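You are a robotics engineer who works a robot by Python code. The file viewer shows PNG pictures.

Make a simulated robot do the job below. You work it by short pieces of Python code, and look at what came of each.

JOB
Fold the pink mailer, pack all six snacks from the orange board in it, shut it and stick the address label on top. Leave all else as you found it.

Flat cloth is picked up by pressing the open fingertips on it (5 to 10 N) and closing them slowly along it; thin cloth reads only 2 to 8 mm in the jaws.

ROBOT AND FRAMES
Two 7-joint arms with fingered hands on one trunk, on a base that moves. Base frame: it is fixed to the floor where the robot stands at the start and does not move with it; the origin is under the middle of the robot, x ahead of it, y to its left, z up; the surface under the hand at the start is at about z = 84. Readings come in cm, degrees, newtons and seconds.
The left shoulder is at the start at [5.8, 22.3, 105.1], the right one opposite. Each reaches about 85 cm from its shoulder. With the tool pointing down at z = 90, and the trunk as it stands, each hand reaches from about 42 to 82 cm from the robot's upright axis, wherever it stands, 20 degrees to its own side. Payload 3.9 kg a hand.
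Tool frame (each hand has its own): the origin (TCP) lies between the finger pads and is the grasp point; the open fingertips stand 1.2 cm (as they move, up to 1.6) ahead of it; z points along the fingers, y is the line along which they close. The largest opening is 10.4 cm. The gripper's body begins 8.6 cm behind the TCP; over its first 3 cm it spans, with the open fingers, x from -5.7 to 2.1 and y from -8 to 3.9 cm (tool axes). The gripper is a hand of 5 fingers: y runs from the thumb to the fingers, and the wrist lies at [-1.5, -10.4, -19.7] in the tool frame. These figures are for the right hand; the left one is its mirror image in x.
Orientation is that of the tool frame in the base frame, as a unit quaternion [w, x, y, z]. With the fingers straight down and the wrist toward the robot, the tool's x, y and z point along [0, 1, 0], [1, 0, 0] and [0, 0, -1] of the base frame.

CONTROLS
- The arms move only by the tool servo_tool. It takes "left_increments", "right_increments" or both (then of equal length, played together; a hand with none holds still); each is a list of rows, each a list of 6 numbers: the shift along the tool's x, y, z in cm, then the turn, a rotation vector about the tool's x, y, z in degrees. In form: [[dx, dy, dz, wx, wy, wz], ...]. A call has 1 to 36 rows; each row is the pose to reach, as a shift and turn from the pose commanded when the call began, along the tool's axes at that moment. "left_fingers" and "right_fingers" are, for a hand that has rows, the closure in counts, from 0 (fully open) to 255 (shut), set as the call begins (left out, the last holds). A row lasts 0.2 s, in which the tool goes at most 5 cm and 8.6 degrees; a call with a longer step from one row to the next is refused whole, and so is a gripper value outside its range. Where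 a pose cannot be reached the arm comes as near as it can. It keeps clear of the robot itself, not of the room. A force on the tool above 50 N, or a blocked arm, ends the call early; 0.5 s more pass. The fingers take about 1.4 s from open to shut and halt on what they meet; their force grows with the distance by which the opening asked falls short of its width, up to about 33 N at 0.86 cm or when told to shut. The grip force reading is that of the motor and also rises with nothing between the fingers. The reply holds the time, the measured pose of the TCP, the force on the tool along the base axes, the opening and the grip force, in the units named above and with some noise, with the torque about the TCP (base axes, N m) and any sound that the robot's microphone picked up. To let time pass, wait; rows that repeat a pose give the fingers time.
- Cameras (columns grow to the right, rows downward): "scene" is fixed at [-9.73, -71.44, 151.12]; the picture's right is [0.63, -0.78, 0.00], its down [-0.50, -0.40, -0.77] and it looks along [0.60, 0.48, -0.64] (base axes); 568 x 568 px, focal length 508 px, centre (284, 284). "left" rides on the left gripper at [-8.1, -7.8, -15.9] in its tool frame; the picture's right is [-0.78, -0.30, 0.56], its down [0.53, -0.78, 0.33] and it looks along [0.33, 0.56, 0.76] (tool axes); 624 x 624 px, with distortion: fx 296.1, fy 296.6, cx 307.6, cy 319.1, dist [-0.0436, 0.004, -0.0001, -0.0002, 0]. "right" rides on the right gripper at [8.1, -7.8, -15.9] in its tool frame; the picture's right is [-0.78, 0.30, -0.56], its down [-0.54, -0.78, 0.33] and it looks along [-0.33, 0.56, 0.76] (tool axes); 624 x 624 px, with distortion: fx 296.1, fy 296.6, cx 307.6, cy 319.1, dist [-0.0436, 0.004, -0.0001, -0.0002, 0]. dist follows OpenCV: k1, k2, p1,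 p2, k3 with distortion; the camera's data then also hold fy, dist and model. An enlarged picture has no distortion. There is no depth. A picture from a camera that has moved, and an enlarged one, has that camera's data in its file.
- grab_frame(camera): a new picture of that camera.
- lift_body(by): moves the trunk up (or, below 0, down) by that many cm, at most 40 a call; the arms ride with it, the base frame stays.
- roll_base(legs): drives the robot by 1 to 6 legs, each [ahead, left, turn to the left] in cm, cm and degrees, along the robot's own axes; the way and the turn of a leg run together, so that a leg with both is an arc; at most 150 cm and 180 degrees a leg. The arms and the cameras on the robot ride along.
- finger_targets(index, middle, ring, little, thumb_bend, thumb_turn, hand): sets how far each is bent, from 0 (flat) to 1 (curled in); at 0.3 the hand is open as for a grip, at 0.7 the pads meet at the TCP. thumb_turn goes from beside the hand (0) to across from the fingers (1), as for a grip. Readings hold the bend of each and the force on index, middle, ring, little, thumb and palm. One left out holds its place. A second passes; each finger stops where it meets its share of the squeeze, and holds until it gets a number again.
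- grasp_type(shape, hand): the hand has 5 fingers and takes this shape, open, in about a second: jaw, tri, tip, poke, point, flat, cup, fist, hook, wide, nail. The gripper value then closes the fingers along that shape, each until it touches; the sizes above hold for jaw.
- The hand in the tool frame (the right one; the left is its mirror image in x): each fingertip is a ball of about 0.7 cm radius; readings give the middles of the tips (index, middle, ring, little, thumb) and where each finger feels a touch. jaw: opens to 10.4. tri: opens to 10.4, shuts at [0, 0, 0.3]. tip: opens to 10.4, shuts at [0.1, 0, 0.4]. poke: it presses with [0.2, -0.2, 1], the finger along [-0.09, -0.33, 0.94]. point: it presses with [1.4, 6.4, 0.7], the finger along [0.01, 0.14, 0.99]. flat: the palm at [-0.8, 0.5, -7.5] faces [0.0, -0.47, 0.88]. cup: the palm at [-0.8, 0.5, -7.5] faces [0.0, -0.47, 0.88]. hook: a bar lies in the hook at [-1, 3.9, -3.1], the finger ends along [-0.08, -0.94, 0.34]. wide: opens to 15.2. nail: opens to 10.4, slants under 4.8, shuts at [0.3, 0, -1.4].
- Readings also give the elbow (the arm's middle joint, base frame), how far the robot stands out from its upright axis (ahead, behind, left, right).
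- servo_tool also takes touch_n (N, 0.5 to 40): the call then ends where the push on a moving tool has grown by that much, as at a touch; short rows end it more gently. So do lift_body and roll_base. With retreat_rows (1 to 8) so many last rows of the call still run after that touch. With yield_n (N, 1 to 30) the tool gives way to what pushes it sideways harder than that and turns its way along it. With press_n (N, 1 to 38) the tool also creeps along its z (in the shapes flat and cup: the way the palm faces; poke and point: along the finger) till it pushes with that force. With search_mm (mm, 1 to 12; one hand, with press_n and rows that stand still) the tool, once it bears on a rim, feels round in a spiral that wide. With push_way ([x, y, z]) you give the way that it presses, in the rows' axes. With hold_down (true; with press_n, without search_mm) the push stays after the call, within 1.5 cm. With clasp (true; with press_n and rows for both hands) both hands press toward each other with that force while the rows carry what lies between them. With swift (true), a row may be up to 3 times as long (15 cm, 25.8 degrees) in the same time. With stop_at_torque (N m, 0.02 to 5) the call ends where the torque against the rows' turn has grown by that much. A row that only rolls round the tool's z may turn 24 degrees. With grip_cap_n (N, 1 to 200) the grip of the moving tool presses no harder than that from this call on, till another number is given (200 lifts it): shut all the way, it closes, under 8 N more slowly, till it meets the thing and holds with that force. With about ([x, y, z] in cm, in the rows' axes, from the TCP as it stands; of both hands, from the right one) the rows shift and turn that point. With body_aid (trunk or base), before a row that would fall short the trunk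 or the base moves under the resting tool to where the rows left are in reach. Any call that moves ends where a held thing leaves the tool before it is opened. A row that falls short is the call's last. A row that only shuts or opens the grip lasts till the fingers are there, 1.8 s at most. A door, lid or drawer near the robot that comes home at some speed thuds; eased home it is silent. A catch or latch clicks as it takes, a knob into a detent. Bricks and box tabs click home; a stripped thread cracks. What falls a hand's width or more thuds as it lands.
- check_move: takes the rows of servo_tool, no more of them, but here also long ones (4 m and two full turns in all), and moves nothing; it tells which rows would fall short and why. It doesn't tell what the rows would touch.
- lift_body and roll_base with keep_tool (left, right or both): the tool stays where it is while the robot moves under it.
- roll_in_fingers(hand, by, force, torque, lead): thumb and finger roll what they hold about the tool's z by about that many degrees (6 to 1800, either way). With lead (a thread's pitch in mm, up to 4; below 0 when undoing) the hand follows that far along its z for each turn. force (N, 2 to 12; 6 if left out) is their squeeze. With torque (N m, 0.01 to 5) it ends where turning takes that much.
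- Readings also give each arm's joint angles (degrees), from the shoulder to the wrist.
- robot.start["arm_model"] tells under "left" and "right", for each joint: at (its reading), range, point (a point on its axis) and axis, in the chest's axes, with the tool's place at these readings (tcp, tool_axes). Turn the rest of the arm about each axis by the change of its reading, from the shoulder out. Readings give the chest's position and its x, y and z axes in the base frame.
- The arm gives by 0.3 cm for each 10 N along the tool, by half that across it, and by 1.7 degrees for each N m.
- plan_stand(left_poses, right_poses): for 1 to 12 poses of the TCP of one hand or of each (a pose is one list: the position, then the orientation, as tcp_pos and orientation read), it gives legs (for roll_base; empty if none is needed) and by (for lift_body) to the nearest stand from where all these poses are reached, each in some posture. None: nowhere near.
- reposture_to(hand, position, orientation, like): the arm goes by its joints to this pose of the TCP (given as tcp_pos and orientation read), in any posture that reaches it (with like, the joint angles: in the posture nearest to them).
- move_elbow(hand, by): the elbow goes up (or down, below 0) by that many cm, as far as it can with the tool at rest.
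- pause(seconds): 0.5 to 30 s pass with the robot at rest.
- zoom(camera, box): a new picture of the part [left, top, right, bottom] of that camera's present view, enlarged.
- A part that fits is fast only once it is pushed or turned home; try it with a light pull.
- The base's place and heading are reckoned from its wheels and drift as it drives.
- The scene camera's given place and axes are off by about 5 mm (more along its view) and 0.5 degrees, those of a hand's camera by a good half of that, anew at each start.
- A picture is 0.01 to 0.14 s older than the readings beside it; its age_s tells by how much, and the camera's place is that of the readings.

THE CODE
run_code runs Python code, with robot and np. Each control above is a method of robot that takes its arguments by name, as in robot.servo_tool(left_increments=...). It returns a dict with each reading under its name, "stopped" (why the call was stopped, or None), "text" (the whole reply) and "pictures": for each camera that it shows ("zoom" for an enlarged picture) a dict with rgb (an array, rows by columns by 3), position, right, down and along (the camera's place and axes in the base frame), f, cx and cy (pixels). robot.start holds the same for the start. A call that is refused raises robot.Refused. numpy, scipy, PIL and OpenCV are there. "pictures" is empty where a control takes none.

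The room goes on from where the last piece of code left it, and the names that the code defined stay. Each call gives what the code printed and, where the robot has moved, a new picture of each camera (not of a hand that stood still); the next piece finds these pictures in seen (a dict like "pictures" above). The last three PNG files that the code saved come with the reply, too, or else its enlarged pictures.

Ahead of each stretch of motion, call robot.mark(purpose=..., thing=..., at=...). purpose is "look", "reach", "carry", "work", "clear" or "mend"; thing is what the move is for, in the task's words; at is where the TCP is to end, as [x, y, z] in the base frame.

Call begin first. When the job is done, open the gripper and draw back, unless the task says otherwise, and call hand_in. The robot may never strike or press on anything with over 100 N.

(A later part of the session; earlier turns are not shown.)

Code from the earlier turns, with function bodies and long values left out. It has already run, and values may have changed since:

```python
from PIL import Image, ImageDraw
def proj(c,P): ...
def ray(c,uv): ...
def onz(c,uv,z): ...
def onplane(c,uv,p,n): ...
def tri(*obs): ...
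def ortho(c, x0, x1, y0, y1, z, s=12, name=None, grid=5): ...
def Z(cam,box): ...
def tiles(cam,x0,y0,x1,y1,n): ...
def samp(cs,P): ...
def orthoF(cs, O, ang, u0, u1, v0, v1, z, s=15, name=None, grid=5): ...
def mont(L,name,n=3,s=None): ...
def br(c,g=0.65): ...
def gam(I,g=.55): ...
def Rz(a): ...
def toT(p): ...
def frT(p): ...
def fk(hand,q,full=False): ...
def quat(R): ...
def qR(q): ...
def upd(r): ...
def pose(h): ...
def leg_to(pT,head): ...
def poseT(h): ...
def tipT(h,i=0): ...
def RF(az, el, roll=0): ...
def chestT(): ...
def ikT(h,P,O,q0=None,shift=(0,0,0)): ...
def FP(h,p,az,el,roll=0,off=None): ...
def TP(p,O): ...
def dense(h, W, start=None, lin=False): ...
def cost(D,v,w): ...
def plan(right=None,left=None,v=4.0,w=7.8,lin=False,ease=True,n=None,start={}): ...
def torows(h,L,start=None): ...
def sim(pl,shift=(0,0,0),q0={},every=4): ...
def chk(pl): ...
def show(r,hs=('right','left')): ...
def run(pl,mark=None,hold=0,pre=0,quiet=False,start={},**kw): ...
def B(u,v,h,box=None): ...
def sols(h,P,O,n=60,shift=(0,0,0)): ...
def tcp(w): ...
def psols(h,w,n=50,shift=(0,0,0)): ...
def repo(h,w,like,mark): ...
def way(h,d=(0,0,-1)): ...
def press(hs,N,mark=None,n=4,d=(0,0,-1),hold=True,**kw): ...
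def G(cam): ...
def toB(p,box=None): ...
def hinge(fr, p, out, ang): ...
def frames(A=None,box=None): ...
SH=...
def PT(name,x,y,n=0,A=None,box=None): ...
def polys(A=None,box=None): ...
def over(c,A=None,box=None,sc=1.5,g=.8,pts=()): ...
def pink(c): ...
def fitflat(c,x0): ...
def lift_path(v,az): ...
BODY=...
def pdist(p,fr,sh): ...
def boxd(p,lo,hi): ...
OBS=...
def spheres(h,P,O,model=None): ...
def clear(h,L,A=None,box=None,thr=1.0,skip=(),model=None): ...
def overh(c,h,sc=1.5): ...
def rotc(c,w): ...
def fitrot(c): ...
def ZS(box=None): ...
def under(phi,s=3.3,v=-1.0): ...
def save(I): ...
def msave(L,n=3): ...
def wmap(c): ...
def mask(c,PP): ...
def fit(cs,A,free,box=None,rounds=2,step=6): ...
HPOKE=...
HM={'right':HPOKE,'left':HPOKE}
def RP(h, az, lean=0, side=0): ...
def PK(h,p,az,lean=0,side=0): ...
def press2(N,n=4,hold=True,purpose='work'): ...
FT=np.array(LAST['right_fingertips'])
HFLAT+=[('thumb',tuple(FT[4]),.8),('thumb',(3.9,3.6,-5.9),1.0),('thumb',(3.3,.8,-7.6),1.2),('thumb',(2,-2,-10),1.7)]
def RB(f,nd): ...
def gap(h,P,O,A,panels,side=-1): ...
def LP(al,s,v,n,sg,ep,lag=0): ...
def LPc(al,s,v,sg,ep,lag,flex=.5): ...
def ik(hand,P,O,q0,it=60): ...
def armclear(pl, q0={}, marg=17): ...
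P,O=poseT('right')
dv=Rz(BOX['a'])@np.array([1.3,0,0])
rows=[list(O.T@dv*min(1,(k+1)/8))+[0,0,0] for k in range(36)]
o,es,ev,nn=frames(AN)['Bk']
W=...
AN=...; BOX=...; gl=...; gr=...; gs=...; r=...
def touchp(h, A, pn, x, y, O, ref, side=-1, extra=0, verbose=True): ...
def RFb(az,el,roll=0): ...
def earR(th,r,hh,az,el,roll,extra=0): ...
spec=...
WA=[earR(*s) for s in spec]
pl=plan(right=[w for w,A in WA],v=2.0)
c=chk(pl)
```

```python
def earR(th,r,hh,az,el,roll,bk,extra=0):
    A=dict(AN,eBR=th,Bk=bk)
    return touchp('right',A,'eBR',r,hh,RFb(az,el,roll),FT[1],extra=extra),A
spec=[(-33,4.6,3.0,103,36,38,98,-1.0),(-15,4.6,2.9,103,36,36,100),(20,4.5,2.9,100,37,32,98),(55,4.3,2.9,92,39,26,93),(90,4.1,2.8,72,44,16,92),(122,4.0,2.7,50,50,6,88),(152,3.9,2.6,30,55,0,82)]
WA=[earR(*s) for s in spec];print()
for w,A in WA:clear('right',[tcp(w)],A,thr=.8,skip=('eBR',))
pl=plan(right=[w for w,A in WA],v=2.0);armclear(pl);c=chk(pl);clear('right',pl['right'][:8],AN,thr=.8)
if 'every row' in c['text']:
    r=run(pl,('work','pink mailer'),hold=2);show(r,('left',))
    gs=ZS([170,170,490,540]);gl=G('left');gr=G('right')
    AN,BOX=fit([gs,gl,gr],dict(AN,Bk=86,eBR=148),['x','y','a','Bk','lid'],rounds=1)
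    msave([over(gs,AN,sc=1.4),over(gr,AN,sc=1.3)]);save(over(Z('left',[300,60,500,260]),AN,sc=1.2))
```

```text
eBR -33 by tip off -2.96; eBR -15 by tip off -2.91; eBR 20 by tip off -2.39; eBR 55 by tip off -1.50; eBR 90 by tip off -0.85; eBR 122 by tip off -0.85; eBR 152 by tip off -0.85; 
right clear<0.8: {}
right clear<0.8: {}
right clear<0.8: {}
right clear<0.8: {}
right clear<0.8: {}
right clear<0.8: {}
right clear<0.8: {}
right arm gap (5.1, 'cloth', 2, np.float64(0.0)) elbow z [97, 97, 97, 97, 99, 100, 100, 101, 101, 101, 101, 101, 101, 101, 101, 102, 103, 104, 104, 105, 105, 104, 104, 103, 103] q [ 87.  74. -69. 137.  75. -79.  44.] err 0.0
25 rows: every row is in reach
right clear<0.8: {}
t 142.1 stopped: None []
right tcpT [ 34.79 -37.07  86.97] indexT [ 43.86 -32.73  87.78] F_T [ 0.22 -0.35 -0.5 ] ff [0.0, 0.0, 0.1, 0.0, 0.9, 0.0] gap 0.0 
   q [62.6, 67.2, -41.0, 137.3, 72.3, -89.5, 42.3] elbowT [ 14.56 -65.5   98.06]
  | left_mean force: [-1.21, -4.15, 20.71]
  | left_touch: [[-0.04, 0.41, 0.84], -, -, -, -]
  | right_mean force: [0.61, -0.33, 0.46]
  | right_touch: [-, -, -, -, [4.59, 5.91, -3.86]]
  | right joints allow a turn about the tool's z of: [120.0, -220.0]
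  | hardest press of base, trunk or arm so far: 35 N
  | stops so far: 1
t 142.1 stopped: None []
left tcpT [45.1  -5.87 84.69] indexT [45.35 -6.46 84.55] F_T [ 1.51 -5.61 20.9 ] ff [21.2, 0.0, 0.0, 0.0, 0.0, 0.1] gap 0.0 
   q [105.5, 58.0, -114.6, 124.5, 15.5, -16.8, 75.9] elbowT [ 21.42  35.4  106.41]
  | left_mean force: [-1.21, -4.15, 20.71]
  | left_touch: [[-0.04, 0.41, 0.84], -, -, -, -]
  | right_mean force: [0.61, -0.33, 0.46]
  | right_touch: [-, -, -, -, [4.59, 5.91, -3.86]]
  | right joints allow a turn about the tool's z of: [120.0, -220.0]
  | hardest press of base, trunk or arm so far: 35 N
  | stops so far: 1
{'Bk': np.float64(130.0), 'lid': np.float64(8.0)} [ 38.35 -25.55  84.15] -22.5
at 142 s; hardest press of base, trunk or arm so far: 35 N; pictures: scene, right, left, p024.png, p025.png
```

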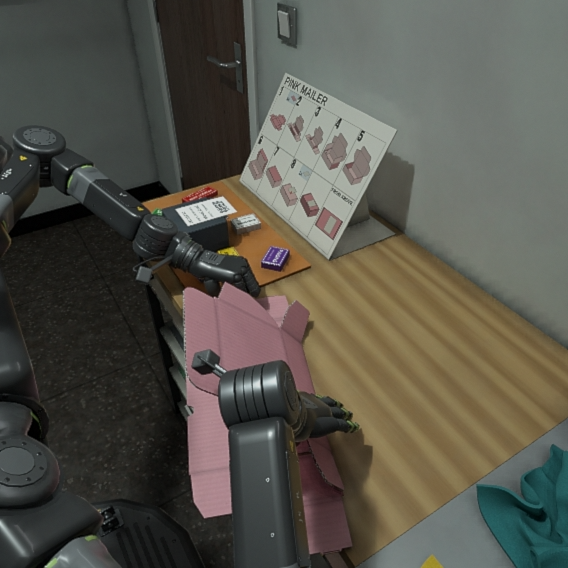

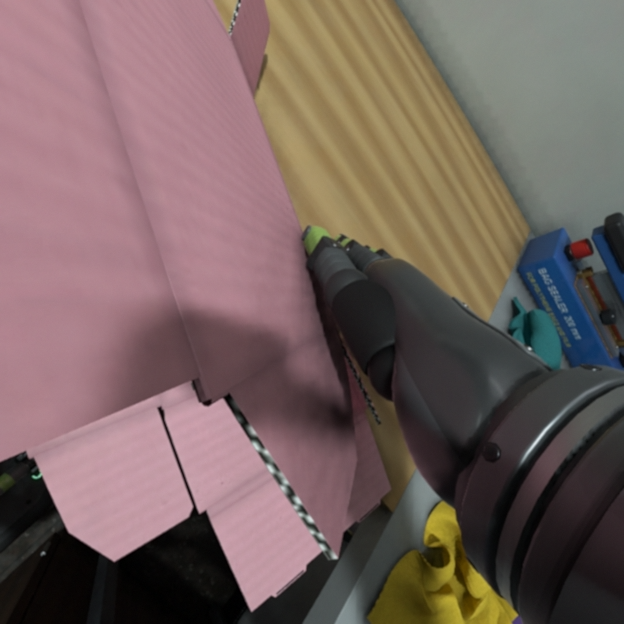

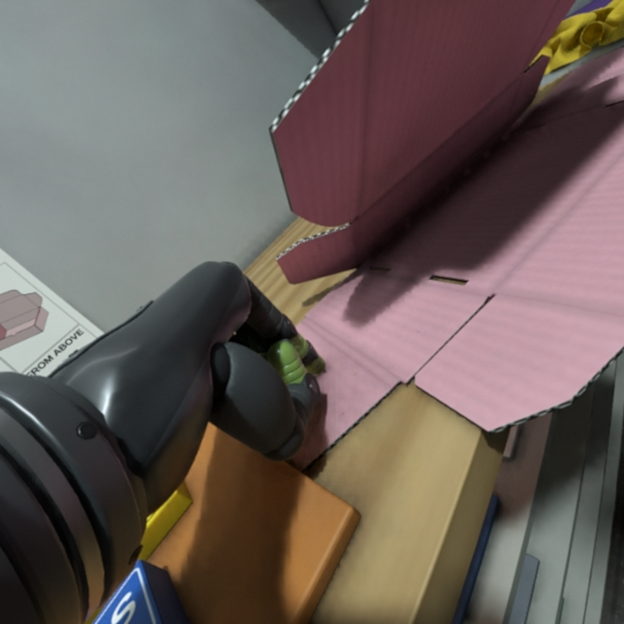

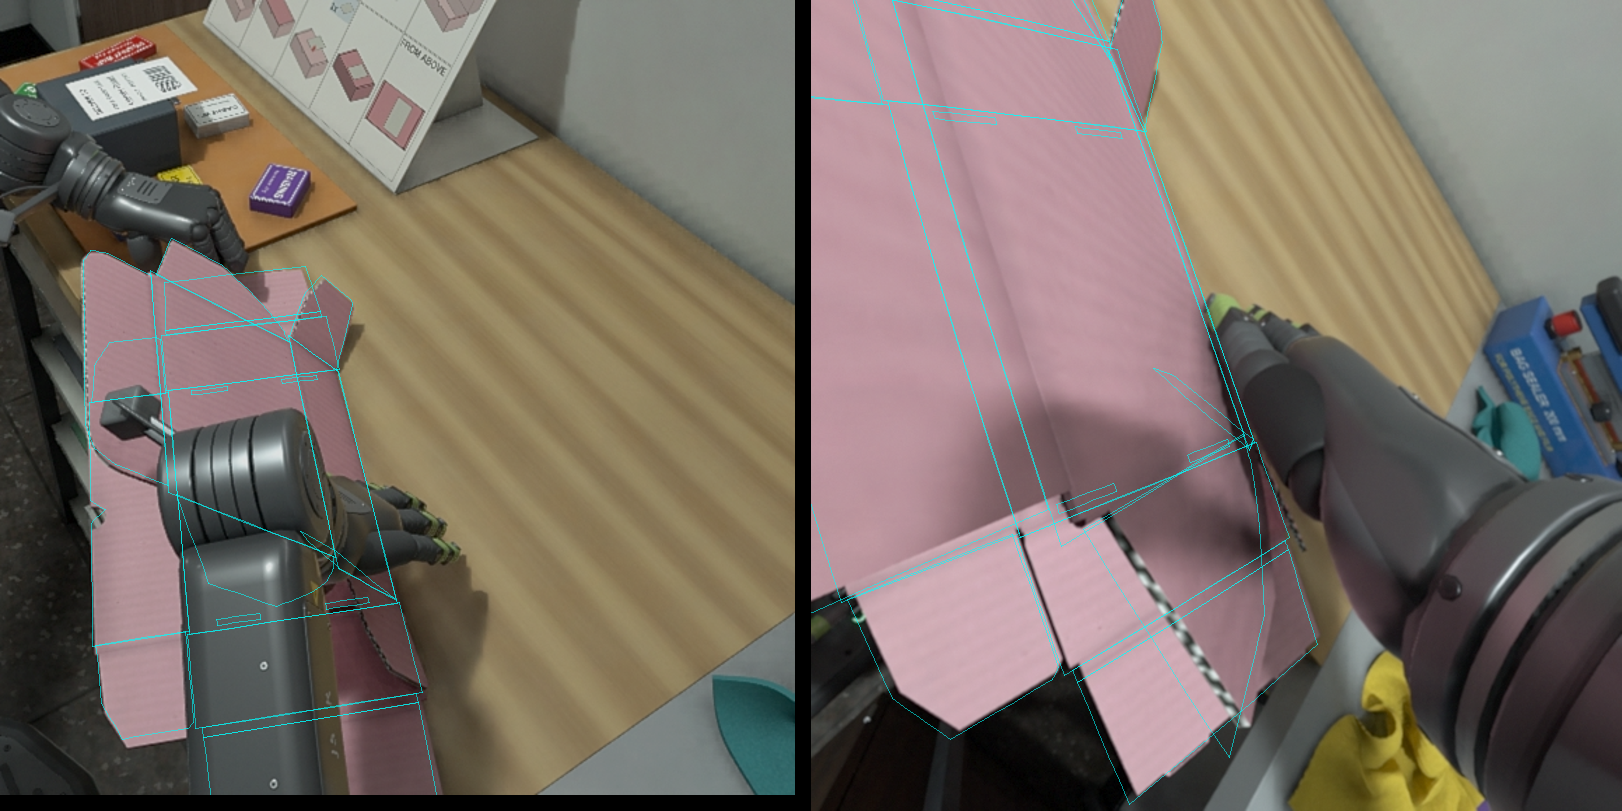

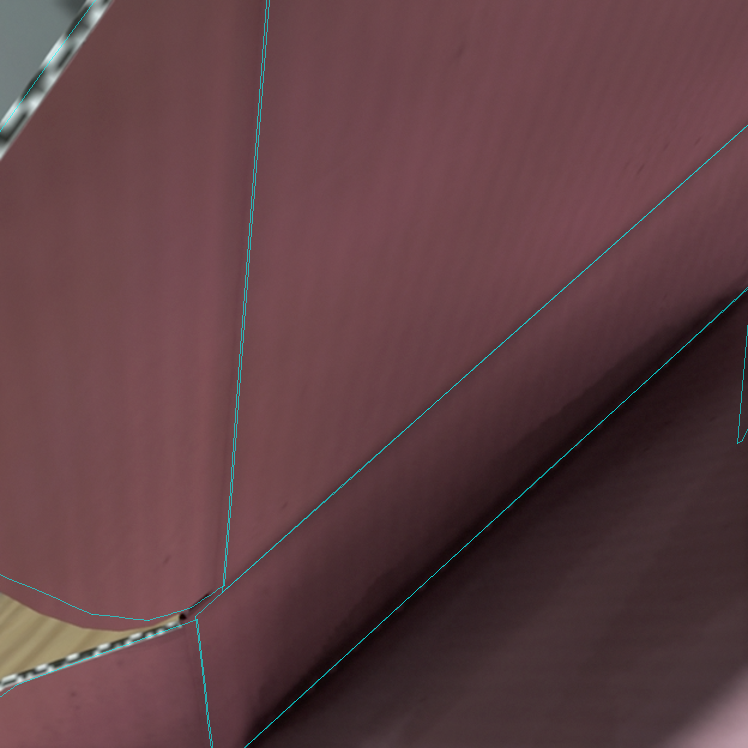

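```python
W=[(np.array([48.5,-35.5,88]),RF(45,48,8),FT[1]),(np.array([53,-40,88.5]),RF(72,41,22),FT[1]),(np.array([55.5,-43.5,88.5]),RF(88,38,30),FT[1])]
pl=plan(right=W,v=2.2);armclear(pl);c=chk(pl);clear('right',pl['right'][-1:],dict(AN,Bk=98,eBR=-30),thr=2)
if 'every row' in c['text']:
    r=run(pl,('mend','pink mailer'),hold=1);show(r,('left',))
    gs=ZS([150,170,510,568]);gl=G('left');gr=G('right')
    AN,BOX=fit([gs,gl,gr],dict(AN,Bk=98,eBR=-20),['x','y','a','Bk','lid','eBR','eBL','wR'],rounds=2)
    msave([over(gs,AN,sc=1.4),over(gr,AN,sc=1.3)])
```

```text
right arm gap (4.2, 'cloth', 6, np.float64(0.0)) elbow z [98, 99, 99, 99, 98, 97, 96, 97, 101, 103] q [ 95.  52. -84.  44. 131. -98. -64.] err 0.0
10 rows: every row is in reach
right clear<2: {}
t 145.4 stopped: None []
right tcpT [ 49.87 -52.53  86.63] indexT [ 53.41 -43.63  89.82] F_T [0.47 0.16 0.4 ] ff [0.1, 0.0, 0.0, 0.1, 0.0, 0.0] gap 0.0 
   q [79.1, 46.6, -41.4, 45.1, 102.4, -109.4, -58.1] elbowT [ 24.84 -58.64  98.54]
  | left_touch: [[-0.09, 0.27, 0.83], -, -, -, -]
  | right joints allow a turn about the tool's z of: [190.0, -10.0]
  | hardest press of base, trunk or arm so far: 35 N
  | stops so far: 1
t 145.4 stopped: None []
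left tcpT [45.14 -6.04 84.88] indexT [45.27 -6.46 84.71] F_T [ 2.67 -7.44 20.4 ] ff [19.9, 0.0, 0.0, 0.0, 0.0, 0.0] gap 0.0 
   q [105.7, 58.0, -114.7, 124.6, 15.8, -16.8, 75.9] elbowT [ 21.05  35.6  106.42]
  | left_touch: [[-0.09, 0.27, 0.83], -, -, -, -]
  | right joints allow a turn about the tool's z of: [190.0, -10.0]
  | hardest press of base, trunk or arm so far: 35 N
  | stops so far: 1
{'Bk': np.float64(98.7), 'lid': np.float64(8.3), 'eBR': np.float64(-8.0), 'eBL': np.float64(-26.3), 'wR': np.float64(-2.7)} [ 38.25 -25.85  84.15] -22.7
at 145 s; hardest press of base, trunk or arm so far: 35 N; pictures: scene, right, p026.png
```

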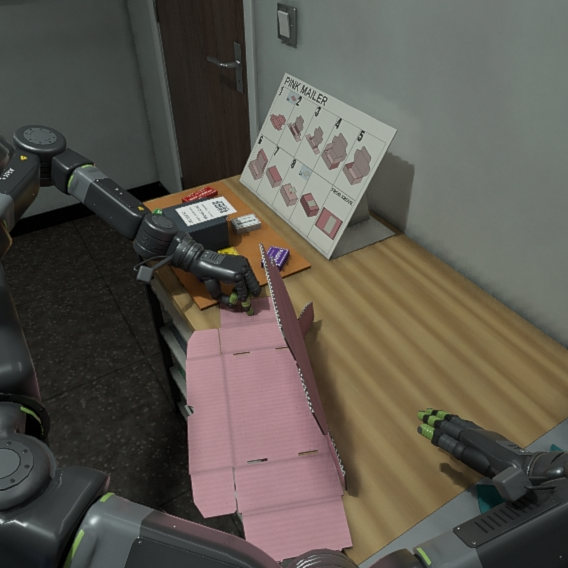

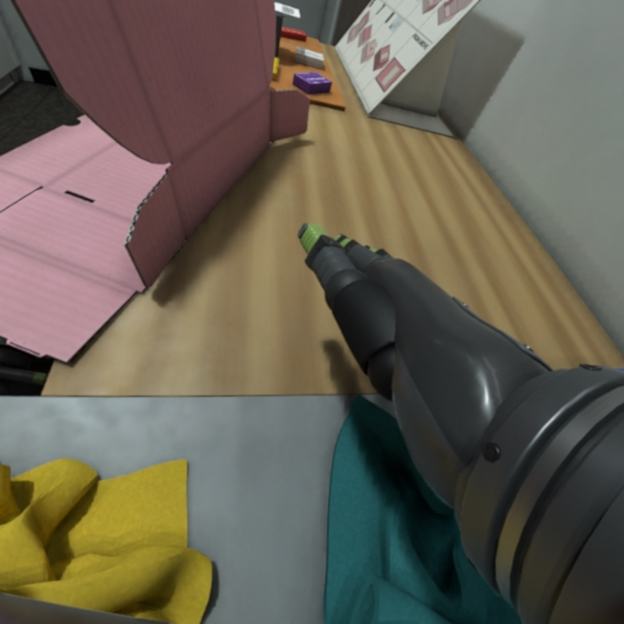

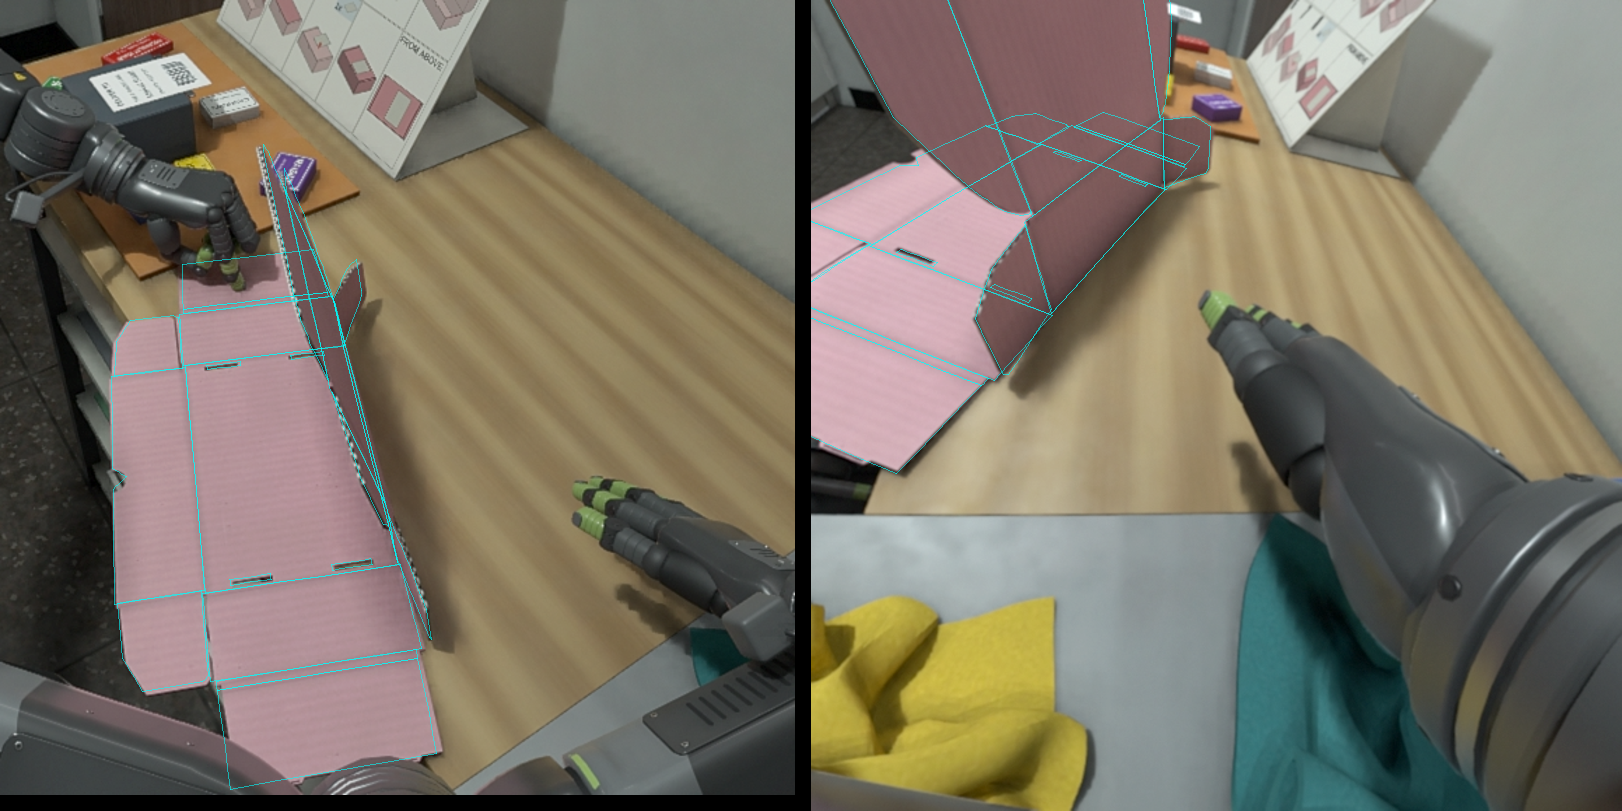

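```python
import inspect
gs=G('scene'); gl=G('left'); gr=G('right')
print(BOX, AN)
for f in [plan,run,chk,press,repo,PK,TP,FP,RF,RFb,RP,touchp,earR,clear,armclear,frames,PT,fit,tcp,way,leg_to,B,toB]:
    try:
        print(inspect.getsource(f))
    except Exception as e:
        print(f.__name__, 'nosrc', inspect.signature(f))
```

```text
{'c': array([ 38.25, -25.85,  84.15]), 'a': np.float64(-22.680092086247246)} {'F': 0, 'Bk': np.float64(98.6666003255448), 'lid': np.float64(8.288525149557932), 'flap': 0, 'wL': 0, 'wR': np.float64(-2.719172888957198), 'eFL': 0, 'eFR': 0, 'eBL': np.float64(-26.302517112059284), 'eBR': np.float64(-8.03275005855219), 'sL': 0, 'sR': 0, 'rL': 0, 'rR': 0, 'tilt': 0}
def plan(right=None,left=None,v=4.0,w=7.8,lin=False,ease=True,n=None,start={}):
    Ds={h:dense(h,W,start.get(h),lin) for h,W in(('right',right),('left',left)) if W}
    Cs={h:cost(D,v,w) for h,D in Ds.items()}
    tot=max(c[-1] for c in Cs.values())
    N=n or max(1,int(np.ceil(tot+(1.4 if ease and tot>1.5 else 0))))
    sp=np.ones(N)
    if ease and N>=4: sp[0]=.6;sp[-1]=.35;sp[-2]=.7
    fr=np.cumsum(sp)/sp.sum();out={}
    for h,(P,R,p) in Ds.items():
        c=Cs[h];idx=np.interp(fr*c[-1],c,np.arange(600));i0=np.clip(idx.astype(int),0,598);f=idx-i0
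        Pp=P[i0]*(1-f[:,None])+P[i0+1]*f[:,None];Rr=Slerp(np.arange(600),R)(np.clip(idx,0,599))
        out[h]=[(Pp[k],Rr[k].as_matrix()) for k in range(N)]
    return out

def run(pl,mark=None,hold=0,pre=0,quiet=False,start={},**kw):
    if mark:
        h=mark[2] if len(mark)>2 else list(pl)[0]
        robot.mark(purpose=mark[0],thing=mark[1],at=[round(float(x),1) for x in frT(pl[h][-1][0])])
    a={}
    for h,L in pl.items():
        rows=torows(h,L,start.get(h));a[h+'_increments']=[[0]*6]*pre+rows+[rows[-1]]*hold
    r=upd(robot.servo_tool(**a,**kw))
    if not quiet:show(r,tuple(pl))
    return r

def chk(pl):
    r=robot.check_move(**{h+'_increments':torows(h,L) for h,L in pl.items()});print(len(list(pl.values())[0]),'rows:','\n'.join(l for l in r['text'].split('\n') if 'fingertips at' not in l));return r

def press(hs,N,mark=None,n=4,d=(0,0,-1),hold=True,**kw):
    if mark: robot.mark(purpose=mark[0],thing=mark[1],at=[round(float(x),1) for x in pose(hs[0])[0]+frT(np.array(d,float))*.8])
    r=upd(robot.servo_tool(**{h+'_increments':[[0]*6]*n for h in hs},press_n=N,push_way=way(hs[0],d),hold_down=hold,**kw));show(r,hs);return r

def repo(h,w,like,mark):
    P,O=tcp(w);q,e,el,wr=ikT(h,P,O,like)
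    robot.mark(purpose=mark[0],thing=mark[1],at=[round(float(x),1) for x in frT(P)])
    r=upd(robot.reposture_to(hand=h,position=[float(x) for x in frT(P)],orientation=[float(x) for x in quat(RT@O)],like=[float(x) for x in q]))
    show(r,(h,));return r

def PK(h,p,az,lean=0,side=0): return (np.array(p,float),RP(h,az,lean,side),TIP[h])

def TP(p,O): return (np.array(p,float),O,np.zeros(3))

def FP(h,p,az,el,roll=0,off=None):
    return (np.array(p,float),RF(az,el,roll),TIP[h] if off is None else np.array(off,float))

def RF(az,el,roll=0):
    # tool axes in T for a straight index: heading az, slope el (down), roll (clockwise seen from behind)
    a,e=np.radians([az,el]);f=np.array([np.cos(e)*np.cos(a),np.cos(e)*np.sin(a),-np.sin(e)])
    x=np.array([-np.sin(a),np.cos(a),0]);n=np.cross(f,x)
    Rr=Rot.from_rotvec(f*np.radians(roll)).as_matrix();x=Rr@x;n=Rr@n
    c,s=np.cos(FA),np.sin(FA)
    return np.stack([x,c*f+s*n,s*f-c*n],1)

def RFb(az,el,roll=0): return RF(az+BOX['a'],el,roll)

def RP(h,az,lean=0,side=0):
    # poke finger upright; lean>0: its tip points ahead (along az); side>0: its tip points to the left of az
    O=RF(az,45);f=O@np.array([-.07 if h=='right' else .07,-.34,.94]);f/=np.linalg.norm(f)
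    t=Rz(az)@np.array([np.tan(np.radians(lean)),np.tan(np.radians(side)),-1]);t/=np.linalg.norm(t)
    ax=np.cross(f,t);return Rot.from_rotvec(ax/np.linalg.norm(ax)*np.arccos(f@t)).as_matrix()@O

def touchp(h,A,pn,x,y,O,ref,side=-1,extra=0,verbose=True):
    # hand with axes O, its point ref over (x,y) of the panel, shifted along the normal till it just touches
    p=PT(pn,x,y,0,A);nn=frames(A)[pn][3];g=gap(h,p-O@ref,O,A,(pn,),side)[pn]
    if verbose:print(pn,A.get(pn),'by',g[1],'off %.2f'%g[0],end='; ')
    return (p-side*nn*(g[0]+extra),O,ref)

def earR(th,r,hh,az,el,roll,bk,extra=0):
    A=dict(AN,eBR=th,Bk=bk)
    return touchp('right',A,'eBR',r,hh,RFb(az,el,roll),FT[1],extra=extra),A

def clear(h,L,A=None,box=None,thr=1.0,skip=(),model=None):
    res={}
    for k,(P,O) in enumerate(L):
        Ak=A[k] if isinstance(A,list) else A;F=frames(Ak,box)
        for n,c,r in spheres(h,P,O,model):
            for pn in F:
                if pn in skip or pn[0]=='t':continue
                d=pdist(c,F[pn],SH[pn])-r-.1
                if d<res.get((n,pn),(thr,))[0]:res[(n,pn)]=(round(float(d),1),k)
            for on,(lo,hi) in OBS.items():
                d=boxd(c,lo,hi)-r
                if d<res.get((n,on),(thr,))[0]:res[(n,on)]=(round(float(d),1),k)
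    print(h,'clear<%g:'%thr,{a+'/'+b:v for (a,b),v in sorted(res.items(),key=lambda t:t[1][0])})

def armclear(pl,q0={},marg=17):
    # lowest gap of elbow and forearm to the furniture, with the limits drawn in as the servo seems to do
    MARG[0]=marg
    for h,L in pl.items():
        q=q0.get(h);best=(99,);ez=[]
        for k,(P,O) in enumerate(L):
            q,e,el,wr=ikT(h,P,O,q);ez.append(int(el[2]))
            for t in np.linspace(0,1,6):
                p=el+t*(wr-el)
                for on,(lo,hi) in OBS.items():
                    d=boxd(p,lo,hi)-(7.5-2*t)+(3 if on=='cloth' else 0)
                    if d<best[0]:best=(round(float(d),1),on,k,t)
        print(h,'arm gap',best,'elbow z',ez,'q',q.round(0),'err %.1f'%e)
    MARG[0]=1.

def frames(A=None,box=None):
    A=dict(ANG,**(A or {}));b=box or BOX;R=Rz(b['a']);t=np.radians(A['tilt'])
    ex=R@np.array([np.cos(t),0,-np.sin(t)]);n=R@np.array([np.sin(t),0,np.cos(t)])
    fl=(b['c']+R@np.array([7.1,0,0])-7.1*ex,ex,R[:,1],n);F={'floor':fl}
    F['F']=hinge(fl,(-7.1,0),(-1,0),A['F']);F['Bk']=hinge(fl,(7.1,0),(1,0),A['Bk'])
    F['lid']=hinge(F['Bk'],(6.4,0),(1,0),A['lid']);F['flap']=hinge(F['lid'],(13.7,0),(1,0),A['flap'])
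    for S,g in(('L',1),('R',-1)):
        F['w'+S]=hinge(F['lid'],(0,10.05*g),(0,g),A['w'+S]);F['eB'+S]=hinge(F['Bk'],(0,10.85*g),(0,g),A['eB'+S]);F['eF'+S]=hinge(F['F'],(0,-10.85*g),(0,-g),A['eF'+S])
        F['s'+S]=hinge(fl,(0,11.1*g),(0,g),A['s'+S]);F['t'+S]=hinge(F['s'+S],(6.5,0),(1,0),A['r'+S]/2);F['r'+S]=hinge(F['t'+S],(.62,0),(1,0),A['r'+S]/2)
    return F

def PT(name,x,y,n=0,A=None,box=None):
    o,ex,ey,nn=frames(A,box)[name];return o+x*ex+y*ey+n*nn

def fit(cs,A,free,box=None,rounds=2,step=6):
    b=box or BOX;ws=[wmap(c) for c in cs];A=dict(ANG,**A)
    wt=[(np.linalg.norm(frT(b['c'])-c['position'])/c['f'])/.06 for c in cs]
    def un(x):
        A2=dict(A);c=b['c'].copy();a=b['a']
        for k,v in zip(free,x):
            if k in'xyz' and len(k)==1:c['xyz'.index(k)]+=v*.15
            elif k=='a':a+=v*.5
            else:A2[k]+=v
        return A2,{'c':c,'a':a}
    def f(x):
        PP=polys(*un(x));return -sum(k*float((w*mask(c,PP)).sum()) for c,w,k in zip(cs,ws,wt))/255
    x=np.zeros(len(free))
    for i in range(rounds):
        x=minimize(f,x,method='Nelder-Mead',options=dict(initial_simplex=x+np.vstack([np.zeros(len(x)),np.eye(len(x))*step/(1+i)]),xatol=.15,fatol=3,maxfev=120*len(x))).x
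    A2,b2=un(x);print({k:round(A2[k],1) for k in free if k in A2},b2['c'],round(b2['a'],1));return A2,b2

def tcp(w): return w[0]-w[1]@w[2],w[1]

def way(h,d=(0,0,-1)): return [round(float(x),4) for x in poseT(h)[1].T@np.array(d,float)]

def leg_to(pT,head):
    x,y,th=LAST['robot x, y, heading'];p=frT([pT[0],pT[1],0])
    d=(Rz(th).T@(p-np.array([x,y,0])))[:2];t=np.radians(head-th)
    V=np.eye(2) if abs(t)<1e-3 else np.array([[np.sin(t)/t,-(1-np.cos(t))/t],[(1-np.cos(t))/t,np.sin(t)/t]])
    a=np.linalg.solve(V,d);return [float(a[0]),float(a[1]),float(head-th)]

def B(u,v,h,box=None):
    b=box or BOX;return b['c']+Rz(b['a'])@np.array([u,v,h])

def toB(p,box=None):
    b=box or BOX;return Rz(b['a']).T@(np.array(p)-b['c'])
at 145 s; hardest press of base, trunk or arm so far: 35 N; pictures: none, as the robot has not moved
```

```python
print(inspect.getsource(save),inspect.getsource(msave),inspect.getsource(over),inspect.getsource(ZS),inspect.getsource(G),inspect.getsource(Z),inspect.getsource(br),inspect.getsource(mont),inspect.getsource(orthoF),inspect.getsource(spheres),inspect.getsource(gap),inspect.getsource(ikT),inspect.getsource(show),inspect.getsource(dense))
print(HM.keys(), HPOKE, HFLAT, BODY, OBS, SH)
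save(gs['rgb']);save(gl['rgb']);save(gr['rgb'])
```

```text
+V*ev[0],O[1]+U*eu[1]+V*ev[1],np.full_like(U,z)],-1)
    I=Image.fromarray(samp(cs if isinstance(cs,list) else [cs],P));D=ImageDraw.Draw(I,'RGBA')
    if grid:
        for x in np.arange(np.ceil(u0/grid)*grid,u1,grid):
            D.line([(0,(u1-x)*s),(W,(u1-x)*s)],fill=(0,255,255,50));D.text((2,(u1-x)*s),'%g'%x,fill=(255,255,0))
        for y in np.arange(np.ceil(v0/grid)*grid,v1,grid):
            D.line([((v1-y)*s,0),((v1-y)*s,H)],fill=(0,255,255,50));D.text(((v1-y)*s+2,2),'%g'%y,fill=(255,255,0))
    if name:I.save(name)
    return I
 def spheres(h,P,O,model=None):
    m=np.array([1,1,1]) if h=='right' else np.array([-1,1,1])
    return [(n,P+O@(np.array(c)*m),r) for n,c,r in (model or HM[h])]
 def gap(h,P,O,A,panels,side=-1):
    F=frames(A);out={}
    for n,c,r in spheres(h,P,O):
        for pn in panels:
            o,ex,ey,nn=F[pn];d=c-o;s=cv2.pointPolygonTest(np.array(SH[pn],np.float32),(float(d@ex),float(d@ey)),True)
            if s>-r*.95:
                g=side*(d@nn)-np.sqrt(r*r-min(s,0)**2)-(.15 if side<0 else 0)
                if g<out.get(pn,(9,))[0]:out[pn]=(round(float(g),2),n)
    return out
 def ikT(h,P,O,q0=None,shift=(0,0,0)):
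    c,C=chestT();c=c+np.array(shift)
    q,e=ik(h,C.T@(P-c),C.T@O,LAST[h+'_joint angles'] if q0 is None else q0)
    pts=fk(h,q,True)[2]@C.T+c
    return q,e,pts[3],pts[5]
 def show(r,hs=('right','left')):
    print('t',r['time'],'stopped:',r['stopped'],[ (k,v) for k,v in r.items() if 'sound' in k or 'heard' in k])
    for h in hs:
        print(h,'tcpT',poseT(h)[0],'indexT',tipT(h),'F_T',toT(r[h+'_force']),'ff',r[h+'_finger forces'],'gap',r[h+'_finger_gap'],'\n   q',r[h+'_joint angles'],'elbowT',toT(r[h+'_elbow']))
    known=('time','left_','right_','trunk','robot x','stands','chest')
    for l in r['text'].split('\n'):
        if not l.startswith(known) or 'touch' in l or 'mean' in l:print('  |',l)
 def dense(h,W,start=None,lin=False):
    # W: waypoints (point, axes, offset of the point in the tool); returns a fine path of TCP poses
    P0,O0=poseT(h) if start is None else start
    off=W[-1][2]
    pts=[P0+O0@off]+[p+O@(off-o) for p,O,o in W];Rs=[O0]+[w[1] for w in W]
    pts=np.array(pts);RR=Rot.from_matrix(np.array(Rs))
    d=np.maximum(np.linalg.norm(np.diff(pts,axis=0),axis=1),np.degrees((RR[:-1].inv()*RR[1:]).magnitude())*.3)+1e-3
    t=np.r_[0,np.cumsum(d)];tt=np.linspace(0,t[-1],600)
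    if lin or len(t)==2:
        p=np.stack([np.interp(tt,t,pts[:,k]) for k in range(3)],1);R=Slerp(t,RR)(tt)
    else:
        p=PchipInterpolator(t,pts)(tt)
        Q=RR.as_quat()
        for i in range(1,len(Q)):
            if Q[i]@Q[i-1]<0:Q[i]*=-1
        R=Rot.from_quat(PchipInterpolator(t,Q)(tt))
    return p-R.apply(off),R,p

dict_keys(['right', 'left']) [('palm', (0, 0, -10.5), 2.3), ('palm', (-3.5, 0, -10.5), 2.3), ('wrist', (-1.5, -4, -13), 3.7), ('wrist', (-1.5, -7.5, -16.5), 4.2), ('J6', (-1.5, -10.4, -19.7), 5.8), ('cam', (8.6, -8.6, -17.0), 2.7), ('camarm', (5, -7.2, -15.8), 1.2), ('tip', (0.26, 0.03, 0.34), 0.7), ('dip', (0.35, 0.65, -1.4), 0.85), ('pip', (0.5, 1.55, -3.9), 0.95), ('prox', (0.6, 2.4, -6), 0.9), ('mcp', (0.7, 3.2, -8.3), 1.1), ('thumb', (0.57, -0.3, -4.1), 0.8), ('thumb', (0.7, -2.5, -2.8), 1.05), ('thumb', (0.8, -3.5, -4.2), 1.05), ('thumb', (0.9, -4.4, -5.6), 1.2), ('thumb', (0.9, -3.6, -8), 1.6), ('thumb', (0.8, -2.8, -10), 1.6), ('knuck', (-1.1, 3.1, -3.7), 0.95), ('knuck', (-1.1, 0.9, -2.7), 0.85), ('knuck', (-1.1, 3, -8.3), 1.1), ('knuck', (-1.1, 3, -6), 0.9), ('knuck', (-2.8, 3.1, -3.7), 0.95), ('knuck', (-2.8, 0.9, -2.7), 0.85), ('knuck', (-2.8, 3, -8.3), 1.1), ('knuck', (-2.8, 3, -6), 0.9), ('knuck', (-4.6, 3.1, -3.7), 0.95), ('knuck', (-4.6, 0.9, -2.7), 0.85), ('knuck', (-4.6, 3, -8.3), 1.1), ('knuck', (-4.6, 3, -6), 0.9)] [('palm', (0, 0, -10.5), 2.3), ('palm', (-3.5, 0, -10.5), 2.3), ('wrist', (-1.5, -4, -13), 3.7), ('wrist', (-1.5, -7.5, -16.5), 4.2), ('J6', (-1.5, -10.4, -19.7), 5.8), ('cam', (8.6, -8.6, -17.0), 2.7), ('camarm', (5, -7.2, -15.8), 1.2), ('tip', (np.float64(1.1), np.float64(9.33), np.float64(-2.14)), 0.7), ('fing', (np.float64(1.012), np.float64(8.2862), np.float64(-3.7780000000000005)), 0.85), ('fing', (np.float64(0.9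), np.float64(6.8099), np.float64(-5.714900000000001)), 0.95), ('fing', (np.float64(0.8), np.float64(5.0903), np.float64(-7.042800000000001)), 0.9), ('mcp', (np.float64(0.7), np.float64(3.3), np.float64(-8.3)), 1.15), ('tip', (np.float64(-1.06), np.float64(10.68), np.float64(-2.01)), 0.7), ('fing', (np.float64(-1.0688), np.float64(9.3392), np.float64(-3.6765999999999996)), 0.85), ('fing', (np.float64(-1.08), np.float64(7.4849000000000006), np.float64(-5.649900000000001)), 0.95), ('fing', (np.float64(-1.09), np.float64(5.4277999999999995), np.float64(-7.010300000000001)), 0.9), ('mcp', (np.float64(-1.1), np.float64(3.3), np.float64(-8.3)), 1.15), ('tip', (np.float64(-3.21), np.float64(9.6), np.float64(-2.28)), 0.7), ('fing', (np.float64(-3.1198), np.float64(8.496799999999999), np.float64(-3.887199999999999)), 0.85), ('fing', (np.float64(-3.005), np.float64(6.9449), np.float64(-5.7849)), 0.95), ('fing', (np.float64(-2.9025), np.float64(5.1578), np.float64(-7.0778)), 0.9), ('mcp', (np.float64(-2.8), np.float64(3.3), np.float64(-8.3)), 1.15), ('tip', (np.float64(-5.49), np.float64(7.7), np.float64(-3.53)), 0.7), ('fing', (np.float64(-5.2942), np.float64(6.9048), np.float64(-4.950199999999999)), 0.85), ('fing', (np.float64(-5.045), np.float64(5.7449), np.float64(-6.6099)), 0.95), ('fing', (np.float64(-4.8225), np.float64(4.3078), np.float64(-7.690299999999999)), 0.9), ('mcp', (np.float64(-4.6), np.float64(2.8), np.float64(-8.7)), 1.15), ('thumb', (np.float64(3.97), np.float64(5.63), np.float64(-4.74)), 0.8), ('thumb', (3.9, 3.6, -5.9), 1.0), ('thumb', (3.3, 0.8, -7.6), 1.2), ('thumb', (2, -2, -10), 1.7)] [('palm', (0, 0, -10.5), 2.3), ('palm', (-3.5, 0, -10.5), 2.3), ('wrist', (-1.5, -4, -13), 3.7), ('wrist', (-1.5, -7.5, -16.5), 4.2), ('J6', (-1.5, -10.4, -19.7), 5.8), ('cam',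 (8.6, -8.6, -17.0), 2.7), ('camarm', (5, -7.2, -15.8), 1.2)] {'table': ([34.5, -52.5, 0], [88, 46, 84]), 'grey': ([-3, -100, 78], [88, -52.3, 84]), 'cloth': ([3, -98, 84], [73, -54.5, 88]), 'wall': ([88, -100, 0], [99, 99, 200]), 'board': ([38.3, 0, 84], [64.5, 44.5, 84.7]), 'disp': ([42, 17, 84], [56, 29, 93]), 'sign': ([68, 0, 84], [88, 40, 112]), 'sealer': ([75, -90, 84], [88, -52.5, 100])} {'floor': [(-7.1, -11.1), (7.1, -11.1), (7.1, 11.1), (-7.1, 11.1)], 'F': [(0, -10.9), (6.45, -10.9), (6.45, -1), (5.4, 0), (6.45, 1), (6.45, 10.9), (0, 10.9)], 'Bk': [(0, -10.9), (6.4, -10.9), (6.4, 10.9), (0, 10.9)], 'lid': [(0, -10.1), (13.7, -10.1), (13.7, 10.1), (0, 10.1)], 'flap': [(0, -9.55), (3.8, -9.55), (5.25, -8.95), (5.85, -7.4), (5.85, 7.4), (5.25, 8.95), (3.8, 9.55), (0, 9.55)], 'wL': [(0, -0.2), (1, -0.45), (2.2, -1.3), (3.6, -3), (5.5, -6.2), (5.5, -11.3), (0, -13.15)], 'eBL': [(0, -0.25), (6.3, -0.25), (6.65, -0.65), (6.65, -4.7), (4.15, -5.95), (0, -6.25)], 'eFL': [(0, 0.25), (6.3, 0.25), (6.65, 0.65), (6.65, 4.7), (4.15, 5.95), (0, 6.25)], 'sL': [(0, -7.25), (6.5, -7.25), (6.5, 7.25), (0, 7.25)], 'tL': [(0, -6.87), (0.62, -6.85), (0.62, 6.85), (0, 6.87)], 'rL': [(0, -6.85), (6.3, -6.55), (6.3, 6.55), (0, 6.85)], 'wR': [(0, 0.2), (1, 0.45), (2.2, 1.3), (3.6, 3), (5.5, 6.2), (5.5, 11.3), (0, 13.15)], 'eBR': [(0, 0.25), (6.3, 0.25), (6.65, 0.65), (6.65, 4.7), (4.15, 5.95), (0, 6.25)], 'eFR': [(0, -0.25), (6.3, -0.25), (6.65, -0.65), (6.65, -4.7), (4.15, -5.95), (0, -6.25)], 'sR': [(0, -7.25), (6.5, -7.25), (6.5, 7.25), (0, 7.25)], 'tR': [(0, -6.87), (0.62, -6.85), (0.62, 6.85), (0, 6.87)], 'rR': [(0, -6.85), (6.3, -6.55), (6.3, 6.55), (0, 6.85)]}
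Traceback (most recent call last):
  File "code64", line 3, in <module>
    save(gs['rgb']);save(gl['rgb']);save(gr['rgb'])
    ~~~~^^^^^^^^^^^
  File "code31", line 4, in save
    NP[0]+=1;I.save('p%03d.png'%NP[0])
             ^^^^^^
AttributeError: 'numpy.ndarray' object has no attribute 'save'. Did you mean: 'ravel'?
at 145 s; hardest press of base, trunk or arm so far: 35 N; pictures: none, as the robot has not moved
```

```python
save(Image.fromarray(gs['rgb']).resize((1136,1136),Image.LANCZOS));save(Image.fromarray(gl['rgb']).resize((936,936),Image.LANCZOS));save(Image.fromarray(gr['rgb']).resize((936,936),Image.LANCZOS))
```

```text
at 145 s; hardest press of base, trunk or arm so far: 35 N; pictures: p028.png, p029.png, p030.png
```

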